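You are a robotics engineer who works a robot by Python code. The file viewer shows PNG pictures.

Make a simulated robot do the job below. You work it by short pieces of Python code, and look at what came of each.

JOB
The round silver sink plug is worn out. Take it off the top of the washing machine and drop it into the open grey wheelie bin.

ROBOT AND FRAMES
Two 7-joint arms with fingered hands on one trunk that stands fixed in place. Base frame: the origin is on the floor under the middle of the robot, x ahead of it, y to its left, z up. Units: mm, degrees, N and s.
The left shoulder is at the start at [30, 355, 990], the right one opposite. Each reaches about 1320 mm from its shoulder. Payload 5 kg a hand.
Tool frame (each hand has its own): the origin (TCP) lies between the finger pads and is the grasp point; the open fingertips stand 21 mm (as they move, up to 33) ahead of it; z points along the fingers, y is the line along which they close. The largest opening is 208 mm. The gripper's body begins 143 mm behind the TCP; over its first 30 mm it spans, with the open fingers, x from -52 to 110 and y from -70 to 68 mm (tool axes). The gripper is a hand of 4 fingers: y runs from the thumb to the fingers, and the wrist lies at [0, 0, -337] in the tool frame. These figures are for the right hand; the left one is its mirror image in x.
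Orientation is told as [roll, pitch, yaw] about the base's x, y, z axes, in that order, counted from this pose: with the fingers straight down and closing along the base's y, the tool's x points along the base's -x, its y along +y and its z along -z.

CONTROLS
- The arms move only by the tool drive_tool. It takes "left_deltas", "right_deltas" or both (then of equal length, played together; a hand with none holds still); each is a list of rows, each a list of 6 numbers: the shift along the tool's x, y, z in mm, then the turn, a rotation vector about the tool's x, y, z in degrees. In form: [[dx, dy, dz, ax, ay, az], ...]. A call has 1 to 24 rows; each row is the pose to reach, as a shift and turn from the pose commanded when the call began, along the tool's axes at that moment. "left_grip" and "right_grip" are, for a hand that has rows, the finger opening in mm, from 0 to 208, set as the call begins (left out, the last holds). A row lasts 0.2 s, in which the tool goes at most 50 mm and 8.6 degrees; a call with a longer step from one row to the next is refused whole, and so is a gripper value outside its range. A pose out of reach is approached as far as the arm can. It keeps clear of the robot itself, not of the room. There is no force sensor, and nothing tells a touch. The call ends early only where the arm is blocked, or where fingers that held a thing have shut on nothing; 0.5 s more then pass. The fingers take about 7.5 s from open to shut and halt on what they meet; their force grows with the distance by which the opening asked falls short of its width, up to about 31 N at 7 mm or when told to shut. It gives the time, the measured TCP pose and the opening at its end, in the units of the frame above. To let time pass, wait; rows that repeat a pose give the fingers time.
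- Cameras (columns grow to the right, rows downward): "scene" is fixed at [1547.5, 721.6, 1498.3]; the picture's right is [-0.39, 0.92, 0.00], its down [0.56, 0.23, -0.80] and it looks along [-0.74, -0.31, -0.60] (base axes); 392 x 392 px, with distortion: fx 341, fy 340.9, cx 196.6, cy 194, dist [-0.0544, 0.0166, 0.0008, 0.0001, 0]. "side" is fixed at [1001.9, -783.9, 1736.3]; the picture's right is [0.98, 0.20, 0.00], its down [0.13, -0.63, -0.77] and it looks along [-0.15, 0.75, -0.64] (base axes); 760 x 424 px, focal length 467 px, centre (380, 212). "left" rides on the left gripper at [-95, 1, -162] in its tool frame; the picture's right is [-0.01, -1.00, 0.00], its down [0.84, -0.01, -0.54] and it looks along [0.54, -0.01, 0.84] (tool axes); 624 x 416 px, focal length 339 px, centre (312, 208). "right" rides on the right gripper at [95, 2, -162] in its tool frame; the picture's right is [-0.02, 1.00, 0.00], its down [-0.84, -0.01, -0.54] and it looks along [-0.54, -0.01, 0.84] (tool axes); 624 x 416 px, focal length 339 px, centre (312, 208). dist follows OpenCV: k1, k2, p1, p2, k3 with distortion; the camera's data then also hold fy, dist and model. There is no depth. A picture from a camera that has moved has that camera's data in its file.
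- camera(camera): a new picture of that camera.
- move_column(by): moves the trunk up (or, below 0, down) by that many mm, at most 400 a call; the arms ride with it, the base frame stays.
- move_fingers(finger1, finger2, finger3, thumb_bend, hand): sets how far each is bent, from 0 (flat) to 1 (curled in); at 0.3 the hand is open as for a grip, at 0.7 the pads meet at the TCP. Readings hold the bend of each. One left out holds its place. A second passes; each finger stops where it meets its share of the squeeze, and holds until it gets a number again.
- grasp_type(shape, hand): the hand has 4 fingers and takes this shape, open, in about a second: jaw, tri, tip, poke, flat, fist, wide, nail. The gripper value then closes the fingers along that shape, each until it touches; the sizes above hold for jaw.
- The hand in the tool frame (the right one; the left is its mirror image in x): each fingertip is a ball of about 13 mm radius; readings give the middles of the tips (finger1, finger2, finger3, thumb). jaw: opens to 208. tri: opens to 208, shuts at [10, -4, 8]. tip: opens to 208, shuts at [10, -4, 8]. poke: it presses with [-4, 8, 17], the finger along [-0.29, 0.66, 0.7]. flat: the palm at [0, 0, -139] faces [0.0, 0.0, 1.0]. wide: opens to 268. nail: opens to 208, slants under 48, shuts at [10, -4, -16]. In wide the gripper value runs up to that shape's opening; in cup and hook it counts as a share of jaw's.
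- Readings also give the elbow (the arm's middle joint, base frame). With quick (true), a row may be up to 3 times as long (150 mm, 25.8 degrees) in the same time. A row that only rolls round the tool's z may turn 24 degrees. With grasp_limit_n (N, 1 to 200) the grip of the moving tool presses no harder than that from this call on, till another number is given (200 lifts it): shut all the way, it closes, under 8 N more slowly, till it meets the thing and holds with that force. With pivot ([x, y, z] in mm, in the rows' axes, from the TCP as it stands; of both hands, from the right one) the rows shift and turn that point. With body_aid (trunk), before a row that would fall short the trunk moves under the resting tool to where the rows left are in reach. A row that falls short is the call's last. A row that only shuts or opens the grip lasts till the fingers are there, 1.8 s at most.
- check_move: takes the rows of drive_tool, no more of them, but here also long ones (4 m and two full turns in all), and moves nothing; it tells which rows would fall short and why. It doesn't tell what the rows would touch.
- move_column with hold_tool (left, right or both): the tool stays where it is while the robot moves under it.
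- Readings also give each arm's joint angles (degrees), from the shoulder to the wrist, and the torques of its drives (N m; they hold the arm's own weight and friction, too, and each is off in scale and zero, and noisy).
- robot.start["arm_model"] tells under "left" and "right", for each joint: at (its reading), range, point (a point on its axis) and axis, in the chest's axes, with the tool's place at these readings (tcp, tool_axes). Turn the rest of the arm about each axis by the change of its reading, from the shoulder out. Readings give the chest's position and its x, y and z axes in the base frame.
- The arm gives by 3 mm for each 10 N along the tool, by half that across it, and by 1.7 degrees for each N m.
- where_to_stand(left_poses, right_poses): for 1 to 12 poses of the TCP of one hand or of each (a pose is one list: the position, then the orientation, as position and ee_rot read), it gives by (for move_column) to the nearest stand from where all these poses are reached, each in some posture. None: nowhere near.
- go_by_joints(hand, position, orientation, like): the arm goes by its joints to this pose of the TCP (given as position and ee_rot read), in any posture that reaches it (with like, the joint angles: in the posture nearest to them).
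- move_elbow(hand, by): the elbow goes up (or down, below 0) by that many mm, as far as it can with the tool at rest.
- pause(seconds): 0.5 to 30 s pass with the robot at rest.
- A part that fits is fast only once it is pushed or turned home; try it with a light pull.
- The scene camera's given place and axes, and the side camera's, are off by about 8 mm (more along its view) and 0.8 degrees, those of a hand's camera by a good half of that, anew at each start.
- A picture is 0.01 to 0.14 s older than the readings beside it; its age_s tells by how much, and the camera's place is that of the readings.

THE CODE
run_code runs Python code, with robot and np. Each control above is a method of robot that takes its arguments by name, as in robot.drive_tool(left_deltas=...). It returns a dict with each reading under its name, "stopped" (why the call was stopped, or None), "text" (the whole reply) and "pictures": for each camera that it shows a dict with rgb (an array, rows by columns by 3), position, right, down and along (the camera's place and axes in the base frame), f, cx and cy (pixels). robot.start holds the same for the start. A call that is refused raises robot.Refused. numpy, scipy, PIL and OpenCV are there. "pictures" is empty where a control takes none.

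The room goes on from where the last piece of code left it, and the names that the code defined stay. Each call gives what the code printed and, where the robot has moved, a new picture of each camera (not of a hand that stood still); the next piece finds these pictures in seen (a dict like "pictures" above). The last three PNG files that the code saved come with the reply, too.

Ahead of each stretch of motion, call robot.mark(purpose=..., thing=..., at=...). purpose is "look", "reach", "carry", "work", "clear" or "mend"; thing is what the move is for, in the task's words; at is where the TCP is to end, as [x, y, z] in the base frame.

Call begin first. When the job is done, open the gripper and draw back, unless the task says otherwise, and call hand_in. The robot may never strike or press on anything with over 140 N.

Request:
begin()

```text
The code runs in /workdir/runs/start0.
time_s: 0.0
left_position: [476.3, 478.2, 1083.5]
left_ee_rot: [0.0, -0.1, 27.7]
left_width: 207.8
left_shape: jaw
left_bend: [0.3, 0.3, 0.3, 0.3]
left_fingertips: [[-29.4, 116.8, 7.8], [29.7, 117.3, 8.0], [29.1, -116.9, 8.5], [-29.3, -117.3, 8.4]]
left_joint angles: [0.4, 133.3, 29.0, 108.6, -40.9, 95.0, -28.9]
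left_joint torques: [23.19, 25.6, 24.12, -24.62, -0.1, 0.04, 0.14]
left_elbow: [74.0, 712.1, 1350.0]
right_position: [467.9, 0.1, 1142.1]
right_ee_rot: [0.1, 0.0, 27.6]
right_width: 207.5
right_shape: jaw
right_bend: [0.3, 0.3, 0.3, 0.3]
right_fingertips: [[29.1, 116.0, 8.6], [-29.0, 115.6, 9.2], [-28.5, -116.2, 9.6], [29.5, -117.0, 8.0]]
right_joint angles: [140.9, 14.4, -90.5, 89.9, -42.3, 100.4, 142.2]
right_joint torques: [61.95, 12.24, 22.57, -19.05, 0.19, 0.0, 0.14]
right_elbow: [363.1, -445.4, 1366.4]
trunk travel left (down, up): [-369.0, 252.0]
chest position: [9.7, 0.1, 990.8]
chest axes: [[0.9992, 0.0, -0.0389], [0.0, 1.0, 0.0], [0.0389, 0.0, 0.9992]]
at 0 s; pictures: scene, right, left, side
```

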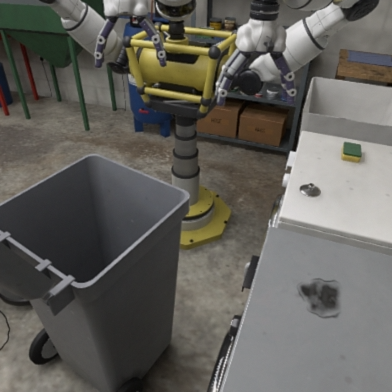

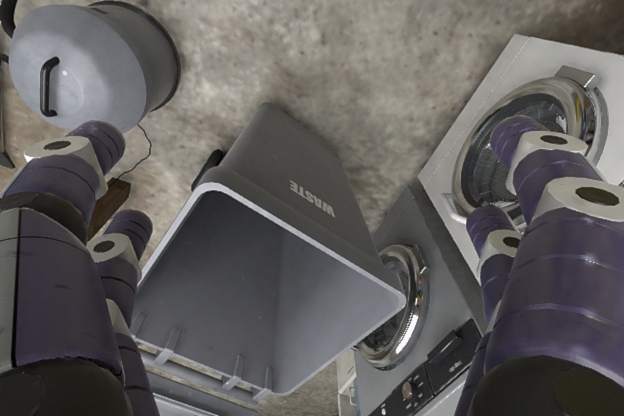

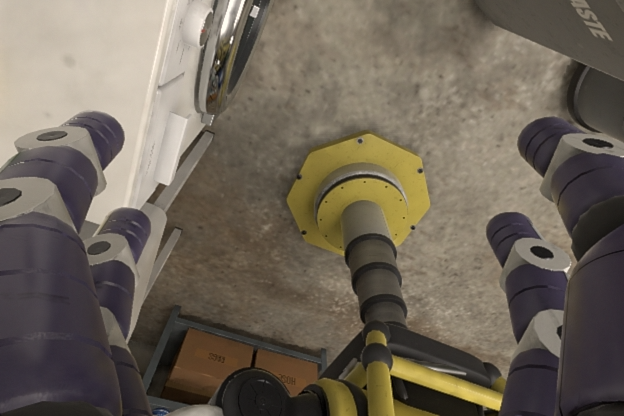

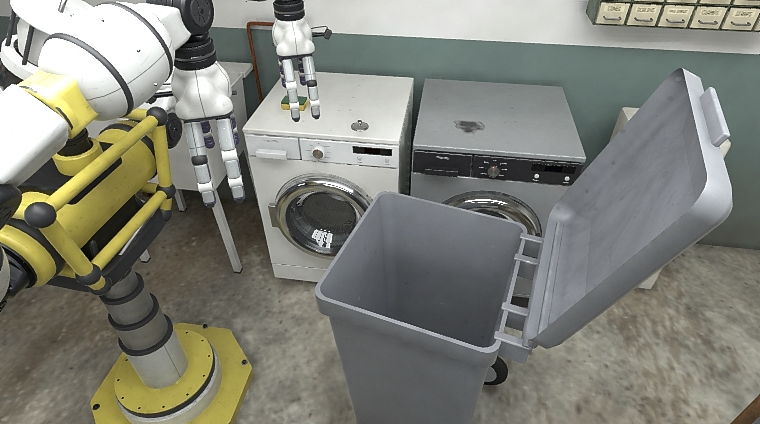

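```python
import cv2, json
from PIL import Image
S=robot.start
print(S.keys())
P=S['pictures']
for k,v in P.items():
    print(k,{a:(b if a!='rgb' else b.shape) for a,b in v.items()})
def crop(pic,box,s,name):
    im=Image.fromarray(pic['rgb']).crop(box)
    im=im.resize((im.width*s,im.height*s),Image.BICUBIC); im.save(name)
crop(P['scene'],(280,160,340,220),14,'a.png')
crop(P['side'],(330,100,390,150),14,'b.png')
crop(P['side'],(0,0,760,424),2,'c.png')
print(json.dumps(S['arm_model']))
```

```text
dict_keys(['stopped', 'text', 'time_s', 'left_position', 'left_ee_rot', 'left_width', 'left_shape', 'left_bend', 'left_fingertips', 'left_joint angles', 'left_joint torques', 'left_elbow', 'right_position', 'right_ee_rot', 'right_width', 'right_shape', 'right_bend', 'right_fingertips', 'right_joint angles', 'right_joint torques', 'right_elbow', 'trunk travel left (down, up)', 'chest position', 'chest axes', 'pictures', 'arm_model'])
scene {'position': array([1547.5,  721.6, 1498.3]), 'right': array([-0.3865,  0.9223,  0.    ]), 'down': array([ 0.5554,  0.2328, -0.7984]), 'along': array([-0.7363, -0.3086, -0.6022]), 'f': 341.0, 'cx': 196.6, 'cy': 194.0, 'fy': 340.9, 'dist': array([-0.0544,  0.0166,  0.0008,  0.0001,  0.    ]), 'model': 'radial', 'age_s': 0.127, 'rgb': (392, 392, 3)}
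right {'position': array([ 382. ,  -43.3, 1304. ]), 'right': array([-0.4509,  0.8926,  0.0023]), 'down': array([0.7522, 0.3787, 0.5392]), 'along': array([ 0.4803,  0.2448, -0.8422]), 'f': 338.6, 'cx': 312.0, 'cy': 208.0, 'age_s': 0.044, 'rgb': (416, 624, 3)}
left {'position': array([ 560.8,  523.2, 1245.7]), 'right': array([ 0.4789, -0.8778, -0.0012]), 'down': array([-0.74  , -0.4044,  0.5374]), 'along': array([-0.4723, -0.2566, -0.8433]), 'f': 338.6, 'cx': 312.0, 'cy': 208.0, 'age_s': 0.024, 'rgb': (416, 624, 3)}
side {'position': array([1001.9, -783.9, 1736.3]), 'right': array([0.9798, 0.2001, 0.    ]), 'down': array([ 0.1285, -0.629 , -0.7667]), 'along': array([-0.1534,  0.7512, -0.642 ]), 'f': 466.9, 'cx': 380.0, 'cy': 212.0, 'age_s': 0.122, 'rgb': (424, 760, 3)}
{"left": {"at": [0.38, 133.32, 28.99, 108.63, -40.87, 95.05, -28.93], "range": [[-66.0, 170.0], [-23.0, 147.0], [-147.0, 147.0], [2.0, 144.0], [-164.0, 164.0], [-115.0, 115.0], [-172.0, 172.0]], "point": [[20.0, 268.6, 0.0], [20.0, 355.3, 0.0], [19.3, 466.5, 104.9], [50.1, 713.7, 362.9], [185.0, 653.0, 409.5], [449.8, 477.8, 448.0], [452.0, 477.8, 393.1]], "axis": [[0.0, -1.0, 0.0], [1.0, 0.0, 0.0067], [0.0046, -0.7275, -0.6861], [0.489, 0.6001, -0.6331], [-0.828, 0.5476, -0.1205], [0.5493, 0.8354, 0.0215], [-0.0391, 0.0, 0.9992]], "slides": [false, false, false, false, false, false, false], "tcp": [463.0, 477.8, 111.1], "tool_axes": [[-0.8845, -0.4652, -0.0347], [-0.4649, 0.8852, -0.0182], [0.0391, 0.0, -0.9992]]}, "right": {"at": [140.89, 14.44, -90.54, 89.91, -42.31, 100.44, 142.22], "range": [[-66.0, 170.0], [-23.0, 147.0], [-147.0, 147.0], [2.0, 144.0], [-164.0, 164.0], [-115.0, 115.0], [-172.0, 172.0]], "point": [[20.0, -268.6, 0.0], [20.0, -355.3, 0.0], [113.4, -393.4, 114.9], [337.5, -446.4, 389.9],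 [385.1, -310.0, 446.2], [438.0, -0.4, 506.6], [440.1, -0.4, 451.6]], "axis": [[0.0, -1.0, 0.0], [0.7759, 0.0, -0.6309], [0.6109, -0.2494, 0.7514], [-0.7744, 0.0091, 0.6326], [0.1655, 0.968, 0.1887], [-0.9837, 0.1756, -0.0377], [0.0385, 0.001, -0.9993]], "slides": [false, false, false, false, false, false, false], "tcp": [451.0, -0.1, 169.7], "tool_axes": [[-0.885, -0.4644, -0.0345], [-0.4641, 0.8856, -0.017], [0.0385, 0.001, -0.9993]]}}
at 0 s; pictures: a.png, b.png, c.png
```

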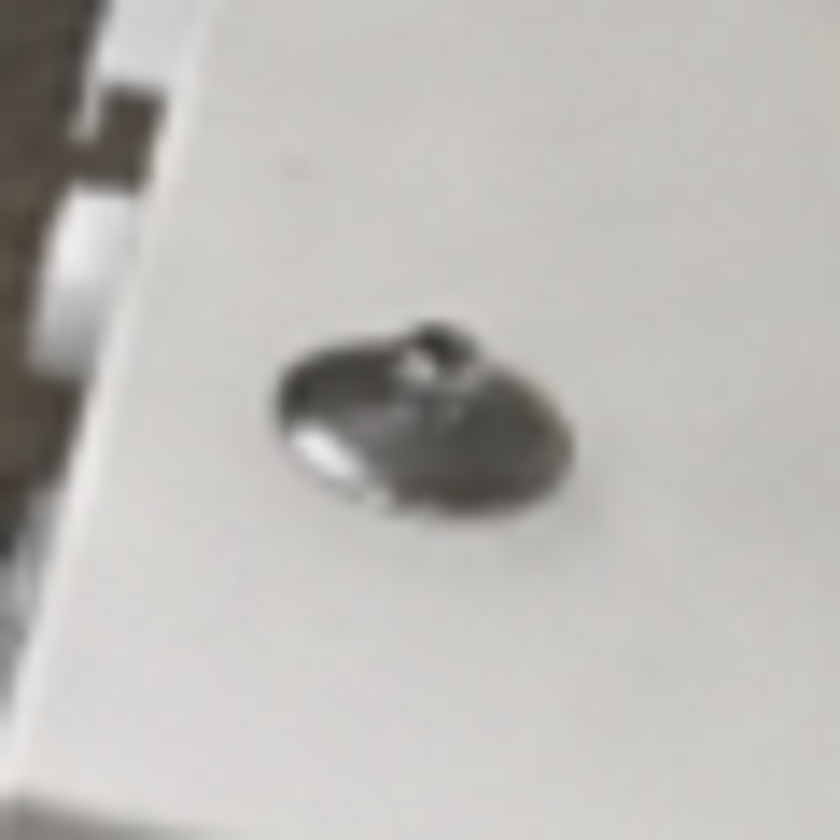

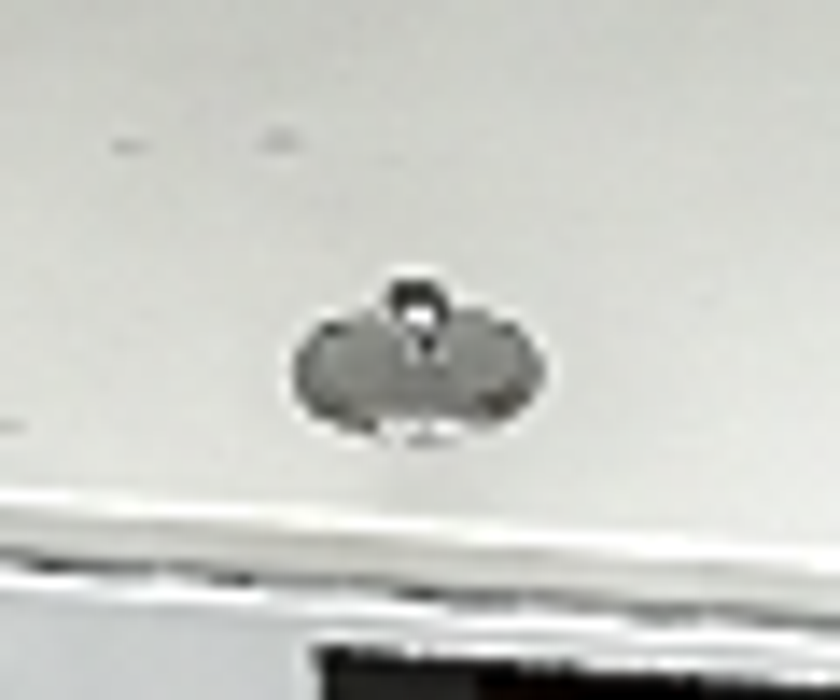

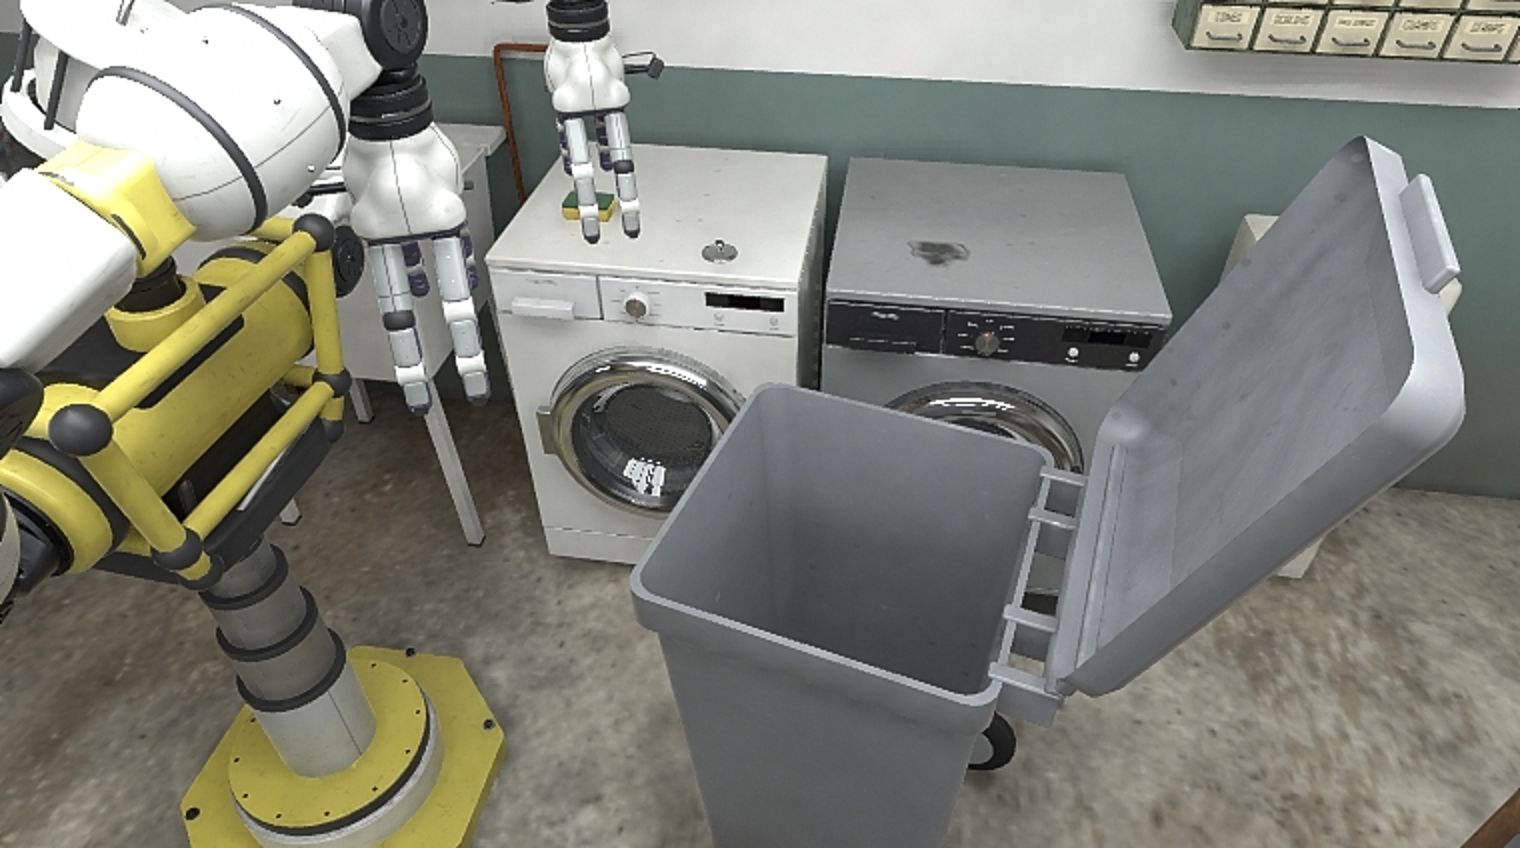

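```python
def ray(pic,u,v):
    f=pic['f']; fy=pic.get('fy',f)
    if 'dist' in pic:
        K=np.array([[f,0,pic['cx']],[0,fy,pic['cy']],[0,0,1.]])
        x,y=cv2.undistortPoints(np.array([[[u,v]]],float),K,np.array(pic['dist']))[0,0]
    else:
        x=(u-pic['cx'])/f; y=(v-pic['cy'])/fy
    d=pic['right']*x+pic['down']*y+pic['along']
    return np.array(pic['position'],float),d/np.linalg.norm(d)
def proj(pic,p):
    d=np.array(p,float)-pic['position']
    c=np.array([d@pic['right'],d@pic['down'],d@pic['along']])
    f=pic['f']; fy=pic.get('fy',f)
    K=np.array([[f,0,pic['cx']],[0,fy,pic['cy']],[0,0,1.]])
    return cv2.projectPoints(c[None],np.zeros(3),np.zeros(3),K,np.array(pic.get('dist',np.zeros(5))))[0].ravel()
def tri(*rs):
    A=np.zeros((3,3));b=np.zeros(3)
    for o,d in rs:
        M=np.eye(3)-np.outer(d,d);A+=M;b+=M@o
    p=np.linalg.solve(A,b)
    return p.round(1),[round(float(np.linalg.norm(np.cross(p-o,d))),1) for o,d in rs]
def onz(r,z):
    o,d=r; return (o+d*(z-o[2])/d[2]).round(1)
sc,sd=P['scene'],P['side']
print('knob',tri(ray(sc,280+437/14,160+350/14),ray(sd,330+418/14,100+305/14)))
print('disc',tri(ray(sc,280+423/14,160+430/14),ray(sd,330+418/14,100+375/14)))
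crop(sc,(0,0,392,392),4,'a.png')
crop(P['right'],(0,0,624,416),2,'b.png')
crop(P['left'],(0,0,624,416),2,'c.png')
```

```text
knob (array([617.3, 717.4, 881.6]), [3.4, 3.4])
disc (array([616.4, 718.7, 859.5]), [3.2, 3.2])
at 0 s; pictures: a.png, b.png, c.png
```

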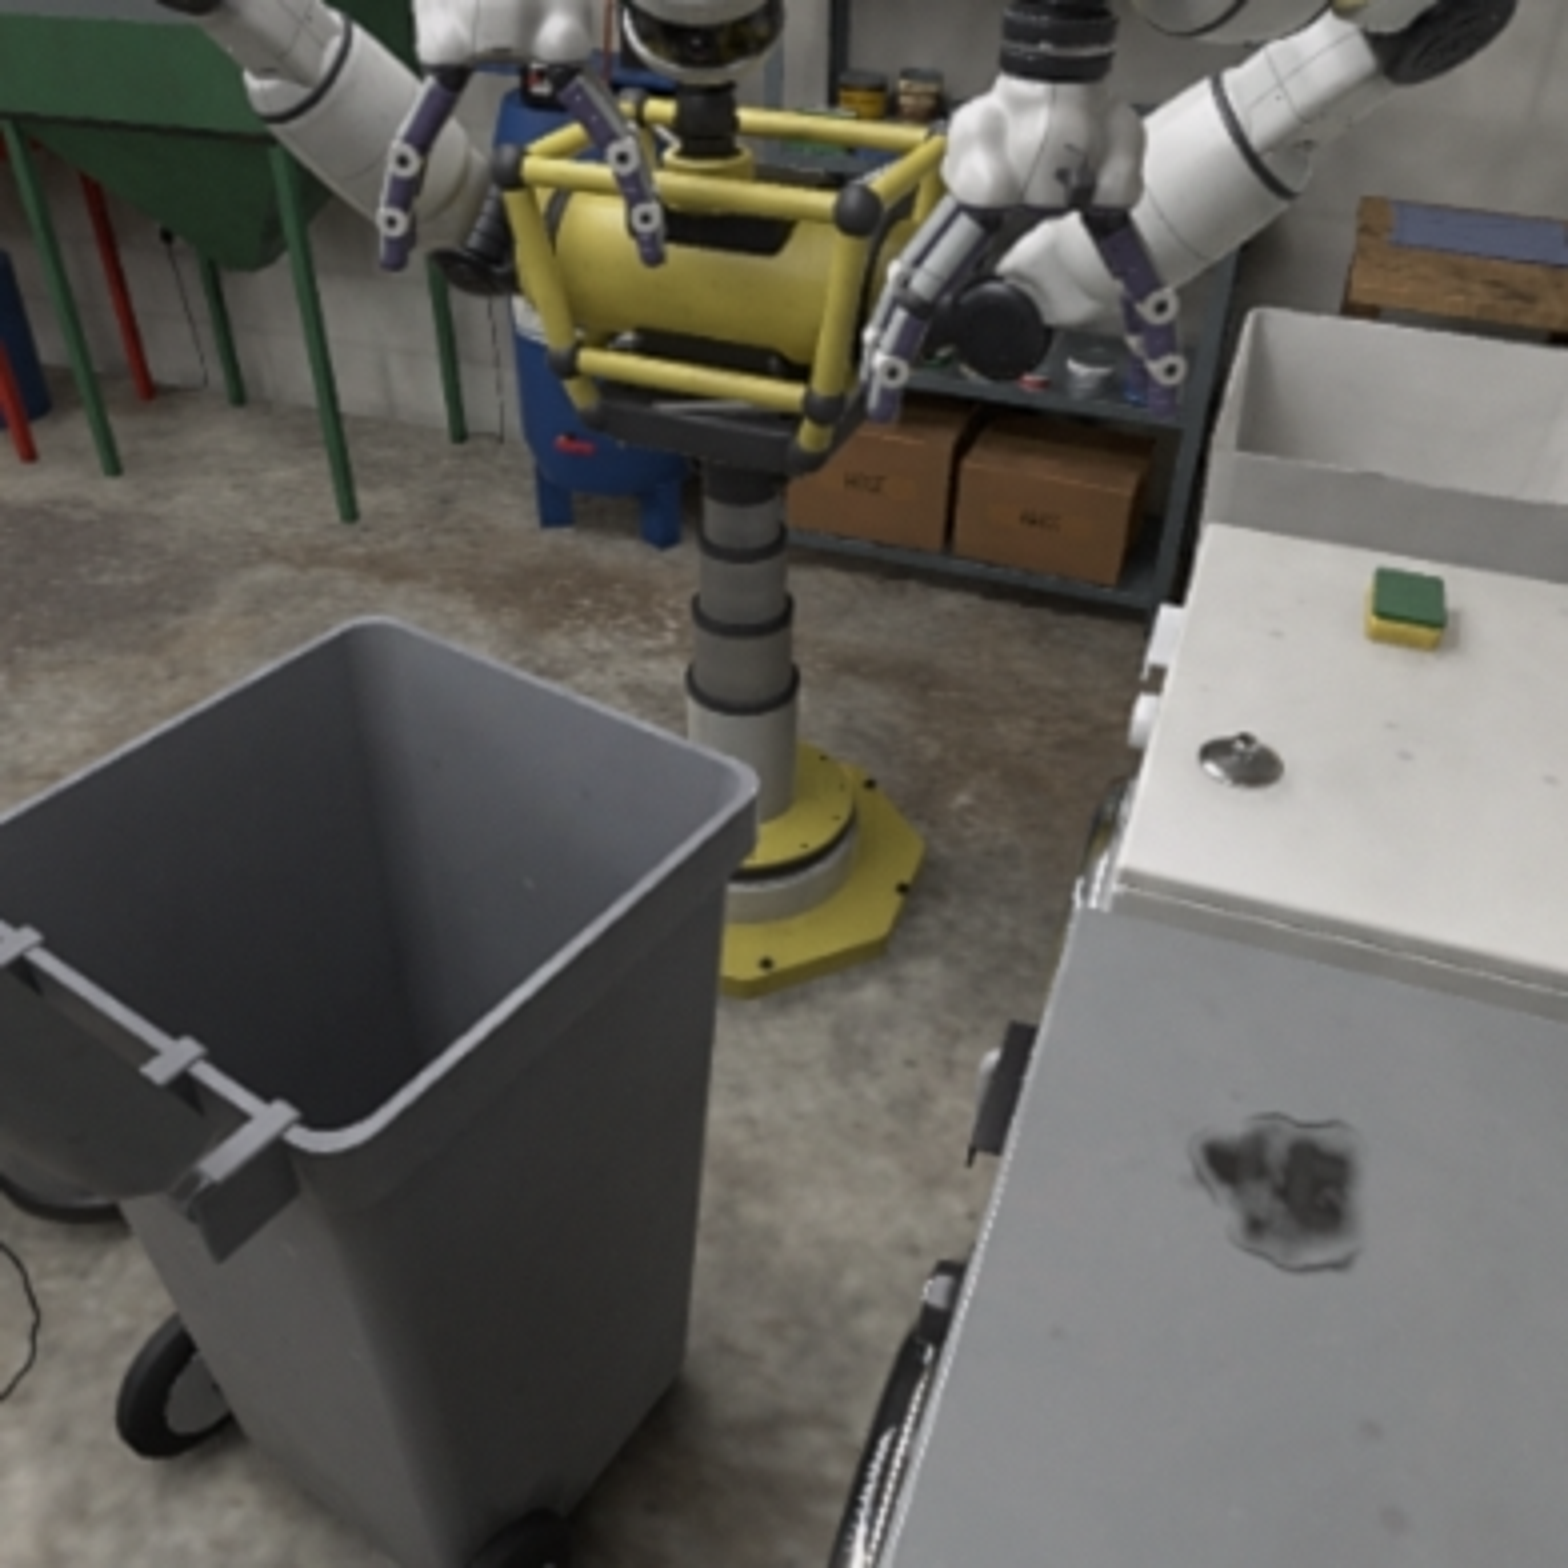

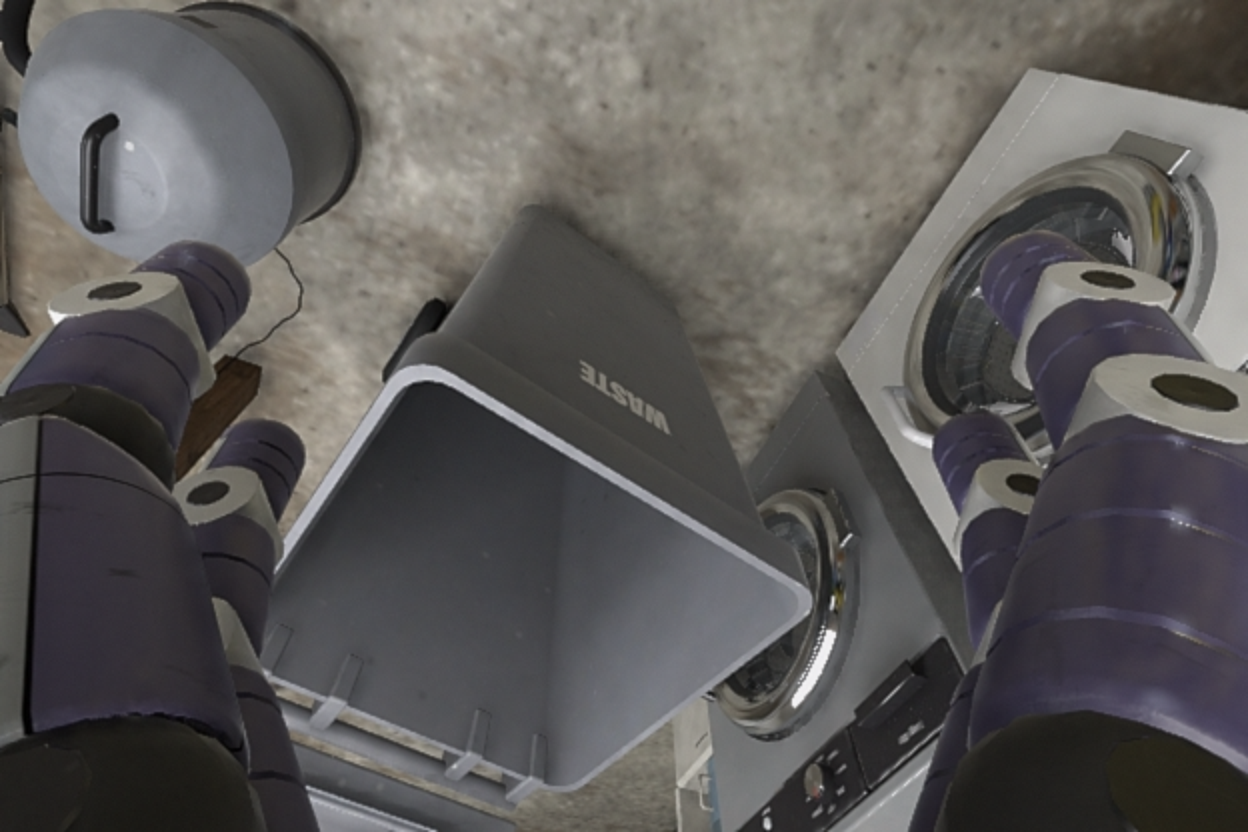

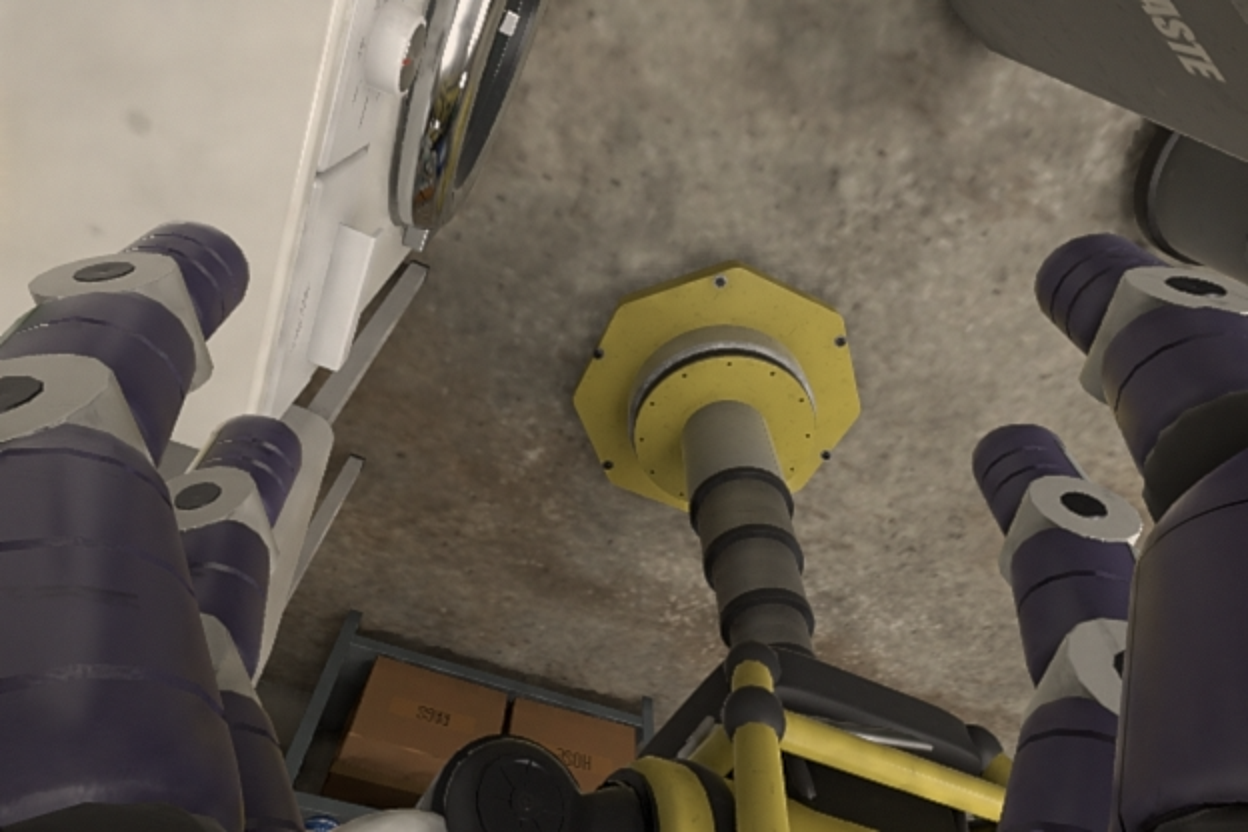

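```python
rt,lf=P['right'],P['left']
print('washer FL',tri(ray(sc,1207/4,524/4),ray(sd,487/2,260/2)))
print('washer FR',tri(ray(sc,1118/4,868/4),ray(sd,797/2,282/2)))
print('binA',tri(ray(sc,752/4,778/4),ray(sd,768/2,385/2),ray(rt,808/2,598/2)))
print('binB',tri(ray(sc,378/4,620/4),ray(sd,635/2,582/2),ray(rt,412/2,368/2)))
print('binD',tri(ray(sc,330/4,1145/4),ray(sd,1050/2,455/2),ray(rt,570/2,788/2)))
print('binC',onz(ray(sd,985/2,702/2),940))
for z in (855,):
    print(onz(ray(sd,330+292/14,100+375/14),z),onz(ray(sd,330+546/14,100+375/14),z))
    print(onz(ray(sc,280+274/14,160+405/14),z),onz(ray(sc,280+574/14,160+455/14),z))
print('knob w',onz(ray(sd,330+388/14,100+305/14),881),onz(ray(sd,330+449/14,100+305/14),881))
print('sponge',tri(ray(sc,1408/4,595/4),ray(sd,588/2,200/2)))
print(proj(lf,[617,718,860]))
```

```text
washer FL (array([188.2, 627.1, 850.5]), [5.2, 5.2])
washer FR (array([774.6, 654.2, 855.1]), [3.0, 3.0])
binA (array([768.3, 361.3, 837.6]), [10.0, 12.3, 10.0])
binB (array([683.9, -67.5, 842.5]), [12.2, 13.0, 9.0])
binD (array([1194.7,  282.2,  838.8]), [11.5, 15.7, 12.1])
binC [1112.6 -223.8  940. ]
[584.1 714.3 855. ] [650.9 727.9 855. ]
[608.  686.5 855. ] [600.9 752.9 855. ]
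knob w [612.2 711.  881. ] [628.1 714.3 881. ]
sponge (array([322.6, 827.1, 884.5]), [1.1, 1.1])
[ 116.49149113 -238.01845988]
at 0 s; pictures: none, as the robot has not moved
```

```python
from scipy.spatial.transform import Rotation as Rot
R0=np.diag([-1.,1,-1])
def Rof(rpy): return Rot.from_euler('xyz',rpy,degrees=True).as_matrix()@R0
cmd={'p':np.array(S['left_position'],float),'R':Rof(S['left_ee_rot'])}
def rows_for(poses,base=None):
    b=base or cmd
    out=[]
    for p,R in poses:
        d=b['R'].T@(np.array(p,float)-b['p'])
        a=Rot.from_matrix(b['R'].T@R).as_rotvec(degrees=True)
        out.append([float(x) for x in np.r_[d,a]])
    return out
def show(r):
    for k in ('stopped','time_s','left_position','left_ee_rot','left_width','left_shape','left_bend','left_fingertips','left_joint angles','left_joint torques','left_elbow'):
        print(k,r.get(k))
Rg=Rof([0,0,27.7])
r=robot.check_move(left_deltas=rows_for([([570,650,1010],Rg),([608,717,940],Rg),([608,717,885],Rg),([608,717,960],Rg),([760,420,980],Rg),([900,140,940],Rg),([910,125,800],Rg)]))
print(r['text'])
r=robot.check_move(left_deltas=rows_for([([570,650,1010],Rg),([608,717,940],Rg),([608,717,885],Rg),([608,717,960],Rg),([760,420,980],Rof([0,0,10])),([900,140,940],Rof([0,0,-10])),([910,125,800],Rof([0,0,-10]))]))
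print(r['text'])
# averaged pictures for a cleaner look
acc={}
for c in ('scene','side'):
    acc[c]=np.mean([robot.camera(camera=c)['pictures'][c]['rgb'].astype(float) for i in range(4)],0).astype(np.uint8)
crop({'rgb':acc['scene']},(292,176,330,206),20,'a.png')
crop({'rgb':acc['side']},(342,112,378,140),20,'b.png')
```

```text
left hand would fall short: row 6, 7 (row 6: joint 1, 2 at its end (1 is at the shoulder); short by 220.0 mm and 0.0 degrees; another posture of the arm reaches the last pose; with body_aid the robot looks for a place from which the rows are in reach)
left fingertips at the last pose, as now bent (base frame): [[882.0, 242.0, 792.0], [830.0, 215.0, 792.0], [939.0, 8.0, 792.0], [990.0, 34.0, 792.0]]
left hand would fall short: row 6, 7 (row 6: joint 1, 2 at its end (1 is at the shoulder); short by 222.0 mm and 14.0 degrees; another posture of the arm reaches the last pose; with body_aid the robot looks for a place from which the rows are in reach)
left fingertips at the last pose, as now bent (base frame): [[959.0, 235.0, 792.0], [902.0, 245.0, 792.0], [861.0, 14.0, 792.0], [919.0, 4.0, 792.0]]
at 0 s; pictures: scene, side, a.png, b.png
```

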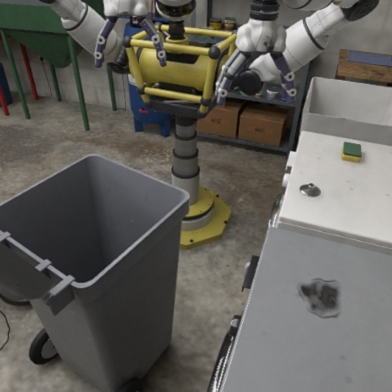

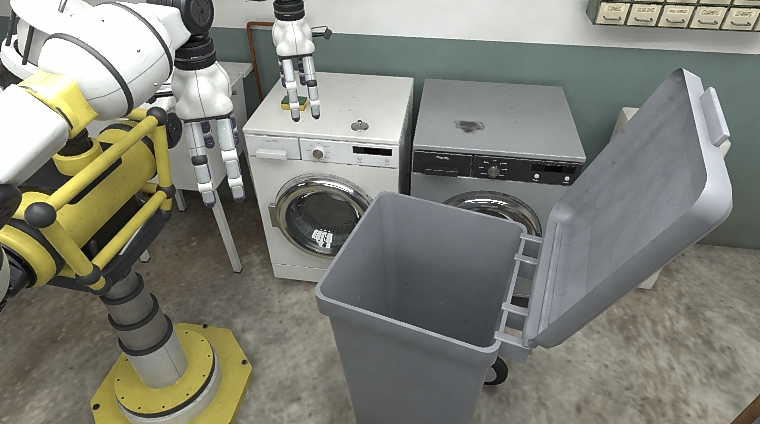

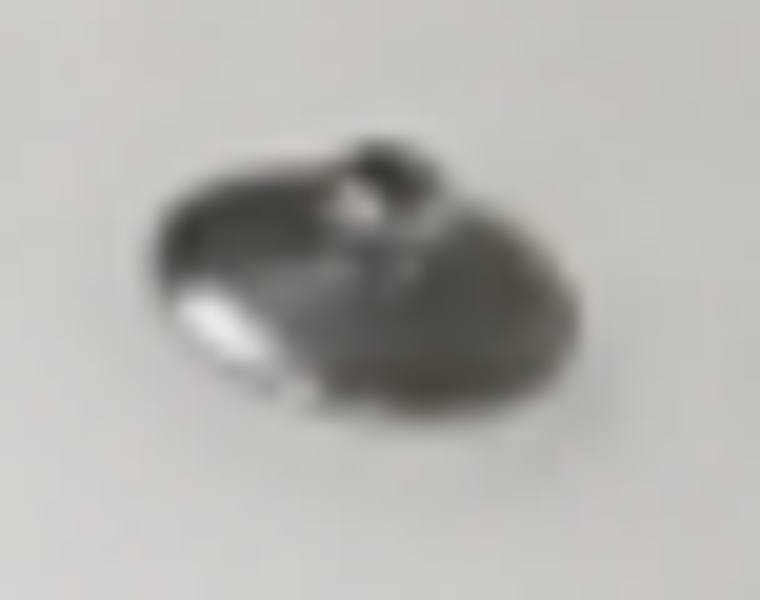

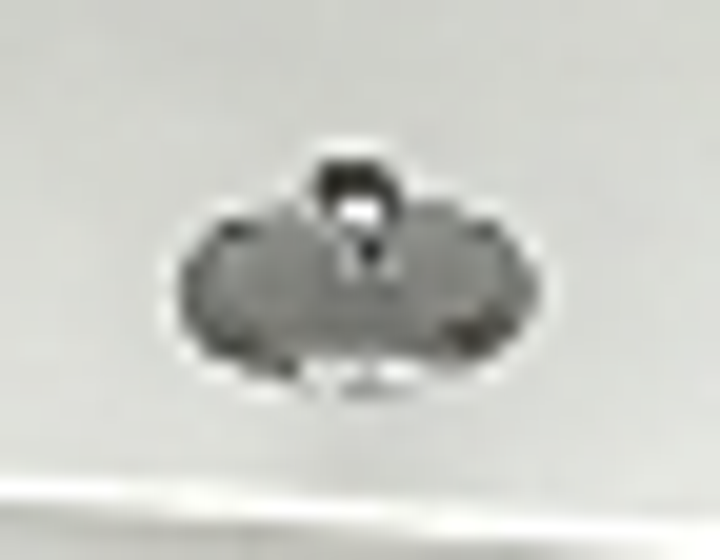

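```python
def test(end,rpy,gy=27.7,mid=None):
    Rg=Rof([0,0,gy])
    poses=[([570,650,1010],Rg),([608,717,940],Rg),([608,717,885],Rg),([608,717,950],Rg)]
    a=np.array([608,717,950.]);b=np.array(end,float)
    for t in np.linspace(0,1,9)[1:]:
        p=a+(b-a)*t; p[2]+=30*np.sin(np.pi*t)
        poses.append((p,Rof(np.array([0,0,gy])*(1-t)+np.array(rpy)*t)))
    r=robot.check_move(left_deltas=rows_for(poses))
    print(end,rpy,gy,'->',r['text'].split('\n')[0][:230])
for end in ([870,210,900],[890,180,900],[915,140,900]):
    for pit in (-25,-35,-45,-55):
        test(end,[0,pit,-44])
```

```text
[870, 210, 900] [0, -25, -44] 27.7 -> every row is in reach
[870, 210, 900] [0, -35, -44] 27.7 -> every row is in reach
[870, 210, 900] [0, -45, -44] 27.7 -> every row is in reach
[870, 210, 900] [0, -55, -44] 27.7 -> every row is in reach
[890, 180, 900] [0, -25, -44] 27.7 -> every row is in reach
[890, 180, 900] [0, -35, -44] 27.7 -> every row is in reach
[890, 180, 900] [0, -45, -44] 27.7 -> every row is in reach
[890, 180, 900] [0, -55, -44] 27.7 -> every row is in reach
[915, 140, 900] [0, -25, -44] 27.7 -> left hand would fall short: row 12 (row 12: joint 1, 2 at its end (1 is at the shoulder); short by 70.0 mm and 8.0 degrees; another posture of the arm reaches the last pose; with body_aid the robot looks for a place from which the
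[915, 140, 900] [0, -35, -44] 27.7 -> every row is in reach
[915, 140, 900] [0, -45, -44] 27.7 -> every row is in reach
[915, 140, 900] [0, -55, -44] 27.7 -> every row is in reach
at 0 s; pictures: scene, side
```

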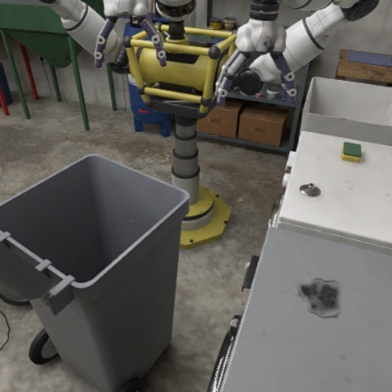

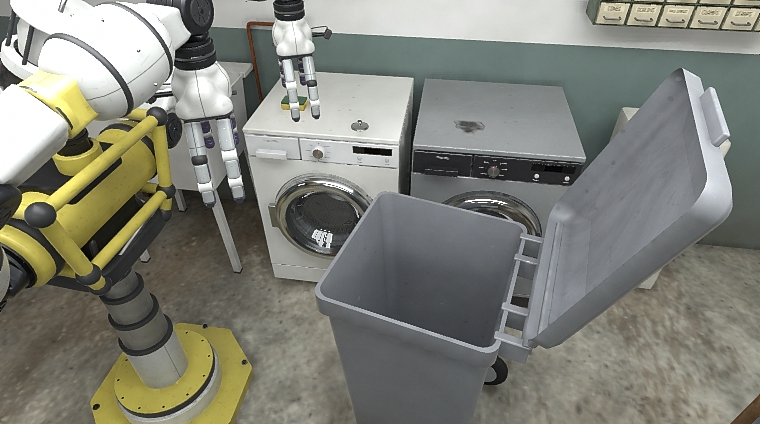

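```python
from scipy.spatial.transform import Slerp
def smooth(n): 
    t=np.arange(1,n+1)/n
    return t*t*(3-2*t)
def drive(poses,**kw):
    r=robot.drive_tool(left_deltas=rows_for(poses),**kw)
    if r['stopped']:
        cmd['p']=np.array(r['left_position'],float);cmd['R']=Rof(r['left_ee_rot'])
    else:
        cmd['p']=np.array(poses[-1][0],float);cmd['R']=poses[-1][1]
    return r
def line(p,R,n):
    sl=Slerp([0,1],Rot.from_matrix([cmd['R'],R]))
    return [(cmd['p']+(np.array(p,float)-cmd['p'])*s,sl(s).as_matrix()) for s in smooth(n)]
test([905,160,860],[0,-32,-44],gy=0)
robot.mark(purpose='reach',thing='round silver sink plug',at=[607,721,888])
r=robot.grasp_type(shape='tip',hand='left'); show(r)
r1=drive(line([585,680,990],Rof([0,0,3]),18),left_grip=60); show(r1)
print(r1['text'])
```

```text
[905, 160, 860] [0, -32, -44] 0 -> every row is in reach
stopped None
time_s 0.9
left_position [476.3, 478.2, 1083.5]
left_ee_rot [0.0, -0.1, 27.7]
left_width 207.8
left_shape tip
left_bend [0.3, 0.3, 0.3, 0.3]
left_fingertips [[-29.4, 116.8, 7.8], [29.7, 117.3, 8.0], [29.1, -116.9, 8.5], [-29.3, -117.3, 8.4]]
left_joint angles [0.4, 133.3, 29.0, 108.6, -40.9, 95.0, -28.9]
left_joint torques [22.17, 25.29, 23.41, -24.44, 0.03, 0.06, 0.15]
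left_elbow [74.0, 712.1, 1350.0]
stopped None
time_s 5.0
left_position [584.4, 679.0, 989.0]
left_ee_rot [0.1, 0.3, 2.9]
left_width 58.0
left_shape tip
left_bend [0.59, 0.59, 0.59, 0.59]
left_fingertips [[-28.5, 41.8, 8.7], [28.8, 42.4, 8.3], [29.3, -43.2, 8.6], [-28.3, -42.6, 9.0]]
left_joint angles [-11.5, 122.1, 25.3, 93.5, -58.1, 96.3, -70.9]
left_joint torques [30.32, 38.09, 31.15, -17.13, -0.02, 0.01, 0.23]
left_elbow [131.7, 778.7, 1259.8]
time_s: 5.0
left_position: [584.4, 679.0, 989.0]
left_ee_rot: [0.1, 0.3, 2.9]
left_width: 58.0
left_shape: tip
left_bend: [0.59, 0.59, 0.59, 0.59]
left_fingertips: [[-28.5, 41.8, 8.7], [28.8, 42.4, 8.3], [29.3, -43.2, 8.6], [-28.3, -42.6, 9.0]]
left_joint angles: [-11.5, 122.1, 25.3, 93.5, -58.1, 96.3, -70.9]
left_joint torques: [30.32, 38.09, 31.15, -17.13, -0.02, 0.01, 0.23]
left_elbow: [131.7, 778.7, 1259.8]
right_position: [467.7, 0.1, 1142.2]
right_ee_rot: [0.0, 0.0, 27.6]
right_width: 207.5
right_shape: jaw
right_bend: [0.3, 0.3, 0.3, 0.3]
right_fingertips: [[29.1, 116.0, 8.6], [-29.0, 115.6, 9.2], [-28.5, -116.2, 9.6], [29.5, -117.0, 8.0]]
right_joint angles: [140.9, 14.4, -90.5, 89.9, -42.3, 100.5, 142.2]
right_joint torques: [62.44, 13.22, 22.65, -19.21, 0.12, 0.02, -0.16]
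right_elbow: [363.1, -445.4, 1366.4]
left joints allow a turn about the tool's z of: [100.0, -260.0]
trunk travel left (down, up): [-369.0, 252.0]
chest position: [9.7, 0.1, 990.8]
chest axes: [[0.9992, 0.0, -0.0389], [0.0, 1.0, 0.0], [0.0389, 0.0, 0.9992]]
at 5 s; pictures: scene, left, side
```

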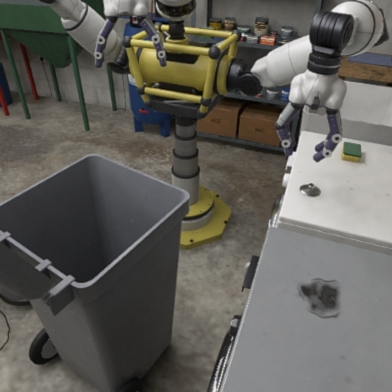

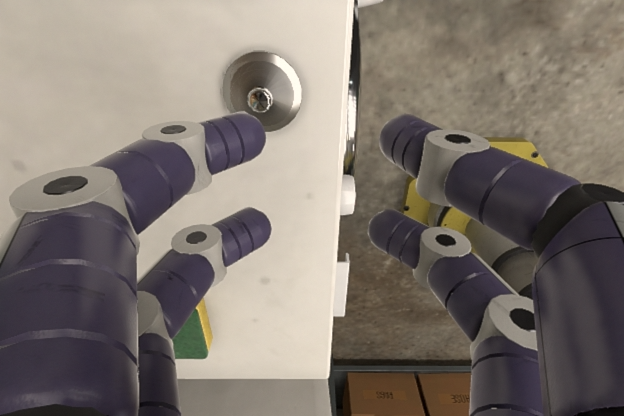

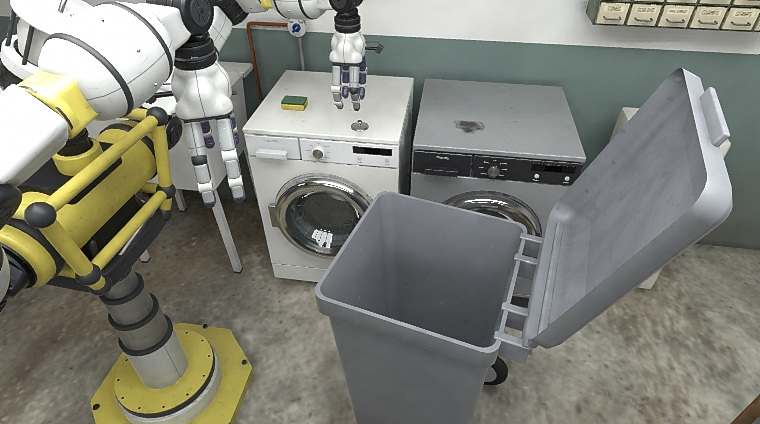

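```python
L1=seen['left']; sc1=seen['scene']; sd1=seen['side']
print({a:b for a,b in L1.items() if a!='rgb'})
crop(L1,(210,40,315,145),9,'a.png')
crop(sc1,(265,110,365,210),10,'b.png')
crop(sd1,(315,60,395,145),10,'c.png')
```

```text
{'position': array([ 679.5,  684.6, 1152.1]), 'right': array([ 6.23e-02, -9.98e-01,  1.00e-04]), 'down': array([-0.8389, -0.0523,  0.5418]), 'along': array([-0.5408, -0.0339, -0.8405]), 'f': 338.6, 'cx': 312.0, 'cy': 208.0, 'age_s': 0.048}
at 5 s; pictures: a.png, b.png, c.png
```

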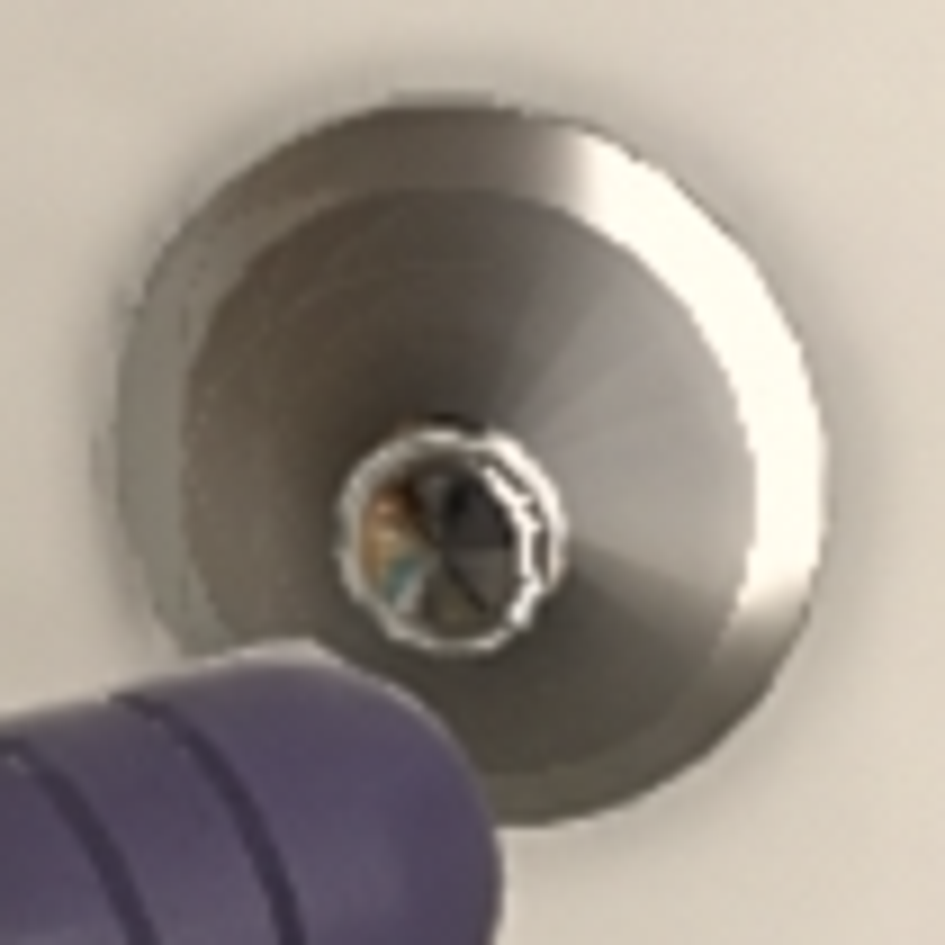

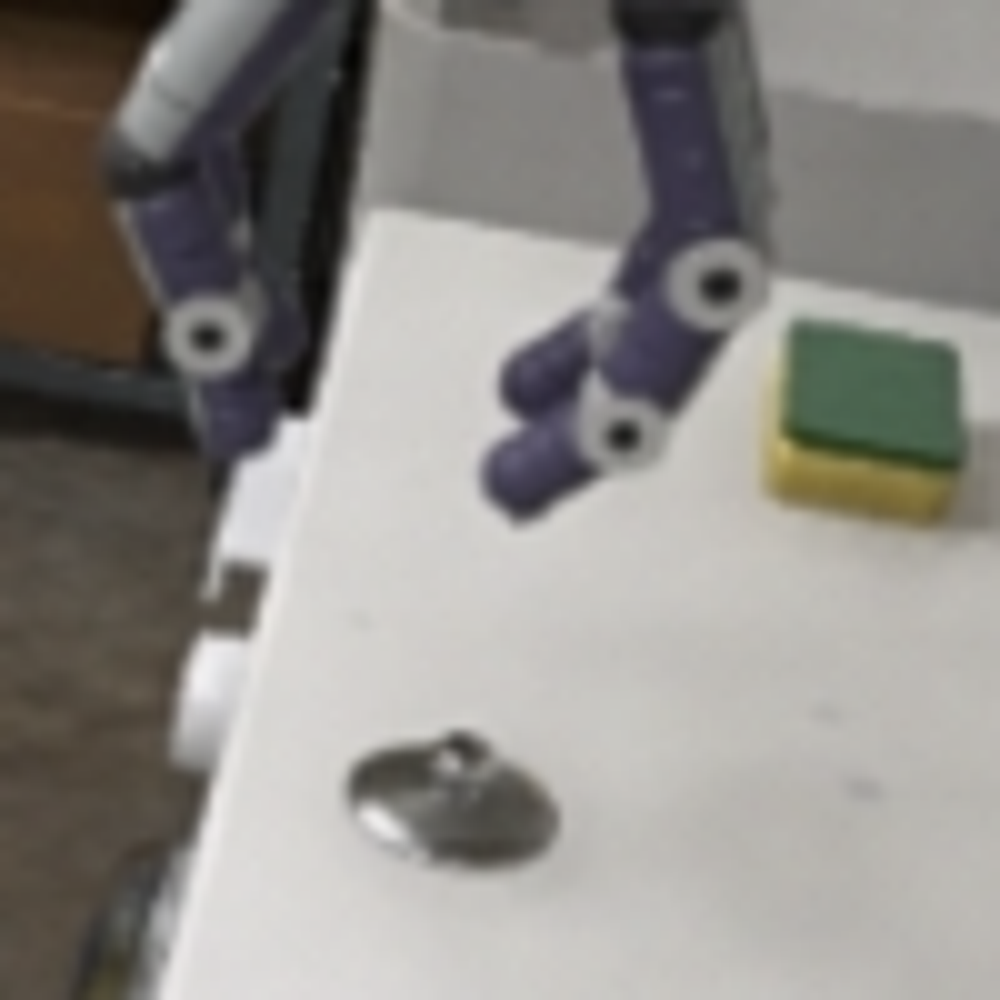

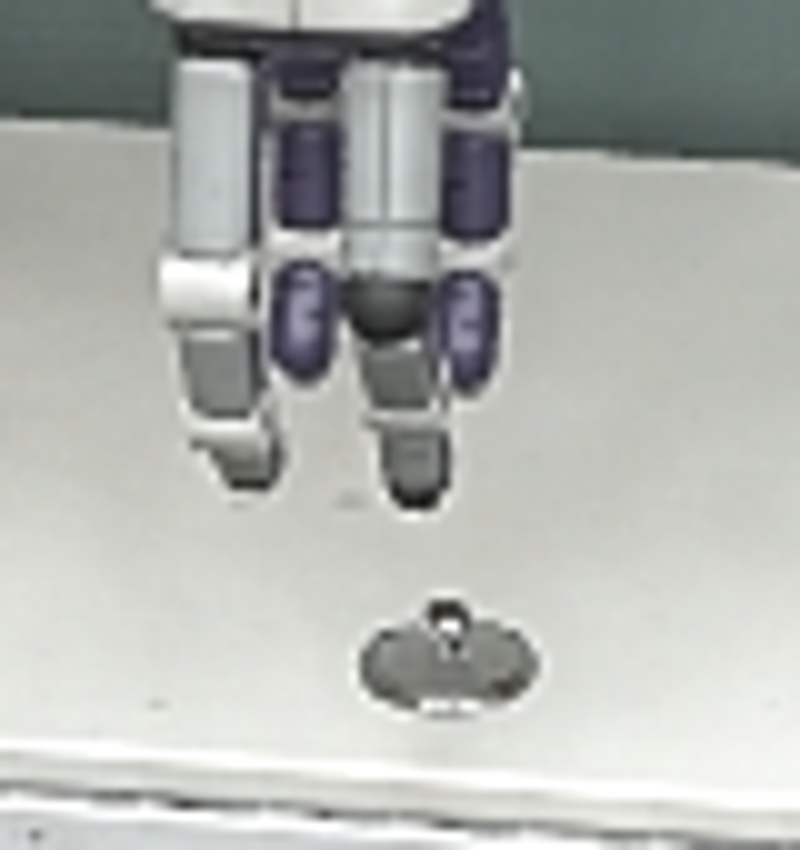

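```python
from PIL import ImageDraw
def tips(r):
    R=Rof(r['left_ee_rot']);return np.array(r['left_position'])+np.array(r['left_fingertips'])@R.T
def over(pic,box,s,name,balls,circles=()):
    im=Image.fromarray(pic['rgb']).crop(box); im=im.resize((im.width*s,im.height*s),Image.BICUBIC)
    d=ImageDraw.Draw(im)
    def px(p):
        u,v=proj(pic,p);return ((u-box[0])*s,(v-box[1])*s)
    th=np.linspace(0,2*np.pi,49)
    for c,rad in balls:
        c=np.array(c,float);w=c-pic['position'];w/=np.linalg.norm(w)
        a=np.cross(w,pic['right']);a/=np.linalg.norm(a);b=np.cross(w,a)
        d.line([px(c+rad*(a*np.cos(t)+b*np.sin(t))) for t in th],fill=(255,0,0))
    for c,rad in circles:
        d.line([px(np.array(c,float)+rad*np.array([np.cos(t),np.sin(t),0])) for t in th],fill=(0,255,0))
    im.save(name)
T=tips(r1);print(T)
kn=ray(L1,210+452/9,40+542/9); dc=ray(L1,210+472/9,40+470/9)
print(tri(kn,ray(sc,280+437/14,160+350/14),ray(sd,330+418/14,100+305/14)))
print(tri(dc,ray(sc,280+423/14,160+430/14),ray(sd,330+418/14,100+375/14)))
for z in (870,875,880,885): print(z,onz(kn,z),np.linalg.norm(onz(ray(L1,210+335/9,40+542/9),z)-onz(ray(L1,210+568/9,40+542/9),z)))
edge=[(450,102),(600,125),(740,245),(812,380),(828,480),(810,610),(720,745),(540,826),(150,620),(115,470),(135,320),(210,200),(320,128)]
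def circ(pic,pts,z):
    Q=np.array([onz(ray(pic,*p),z)[:2] for p in pts])
    s=np.linalg.lstsq(np.c_[2*Q,np.ones(len(Q))],(Q**2).sum(1),rcond=None)[0]
    return s[:2].round(1),np.sqrt(s[2]+s[0]**2+s[1]**2).round(1)
E1=[(210+u/9,40+v/9) for u,v in edge]
for z in (848,852,856,860): print(z,circ(L1,E1,z))
B=[(t,13) for t in T]
over(L1,(180,40,480,290),4,'a.png',B)
over(sc1,(265,110,365,210),10,'b.png',B)
over(sd1,(315,60,395,145),10,'c.png',B)
```

```text
[[610.70244863 722.20116416 980.22386126]
 [553.44839069 719.90086813 980.92492308]
 [557.27741042 634.38572913 980.47814757]
 [614.77037957 637.89966478 979.77760933]]
(array([610.7, 719.7, 879.8]), [7.2, 1.7, 8.0])
(array([610.5, 720.8, 857.7]), [6.4, 1.6, 7.3])
870 [600.6 722.3 870. ] 21.345959805077822
875 [602.  721.6 875. ] 20.946837470128976
880 [603.4 721.  880. ] 20.535091916034858
885 [604.8 720.3 885. ] 20.13578903345982
848 (array([599.8, 723.1]), np.float64(34.8))
852 (array([600.8, 722.6]), np.float64(34.3))
856 (array([601.8, 722.1]), np.float64(33.9))
860 (array([602.9, 721.6]), np.float64(33.4))
at 5 s; pictures: a.png, b.png, c.png
```

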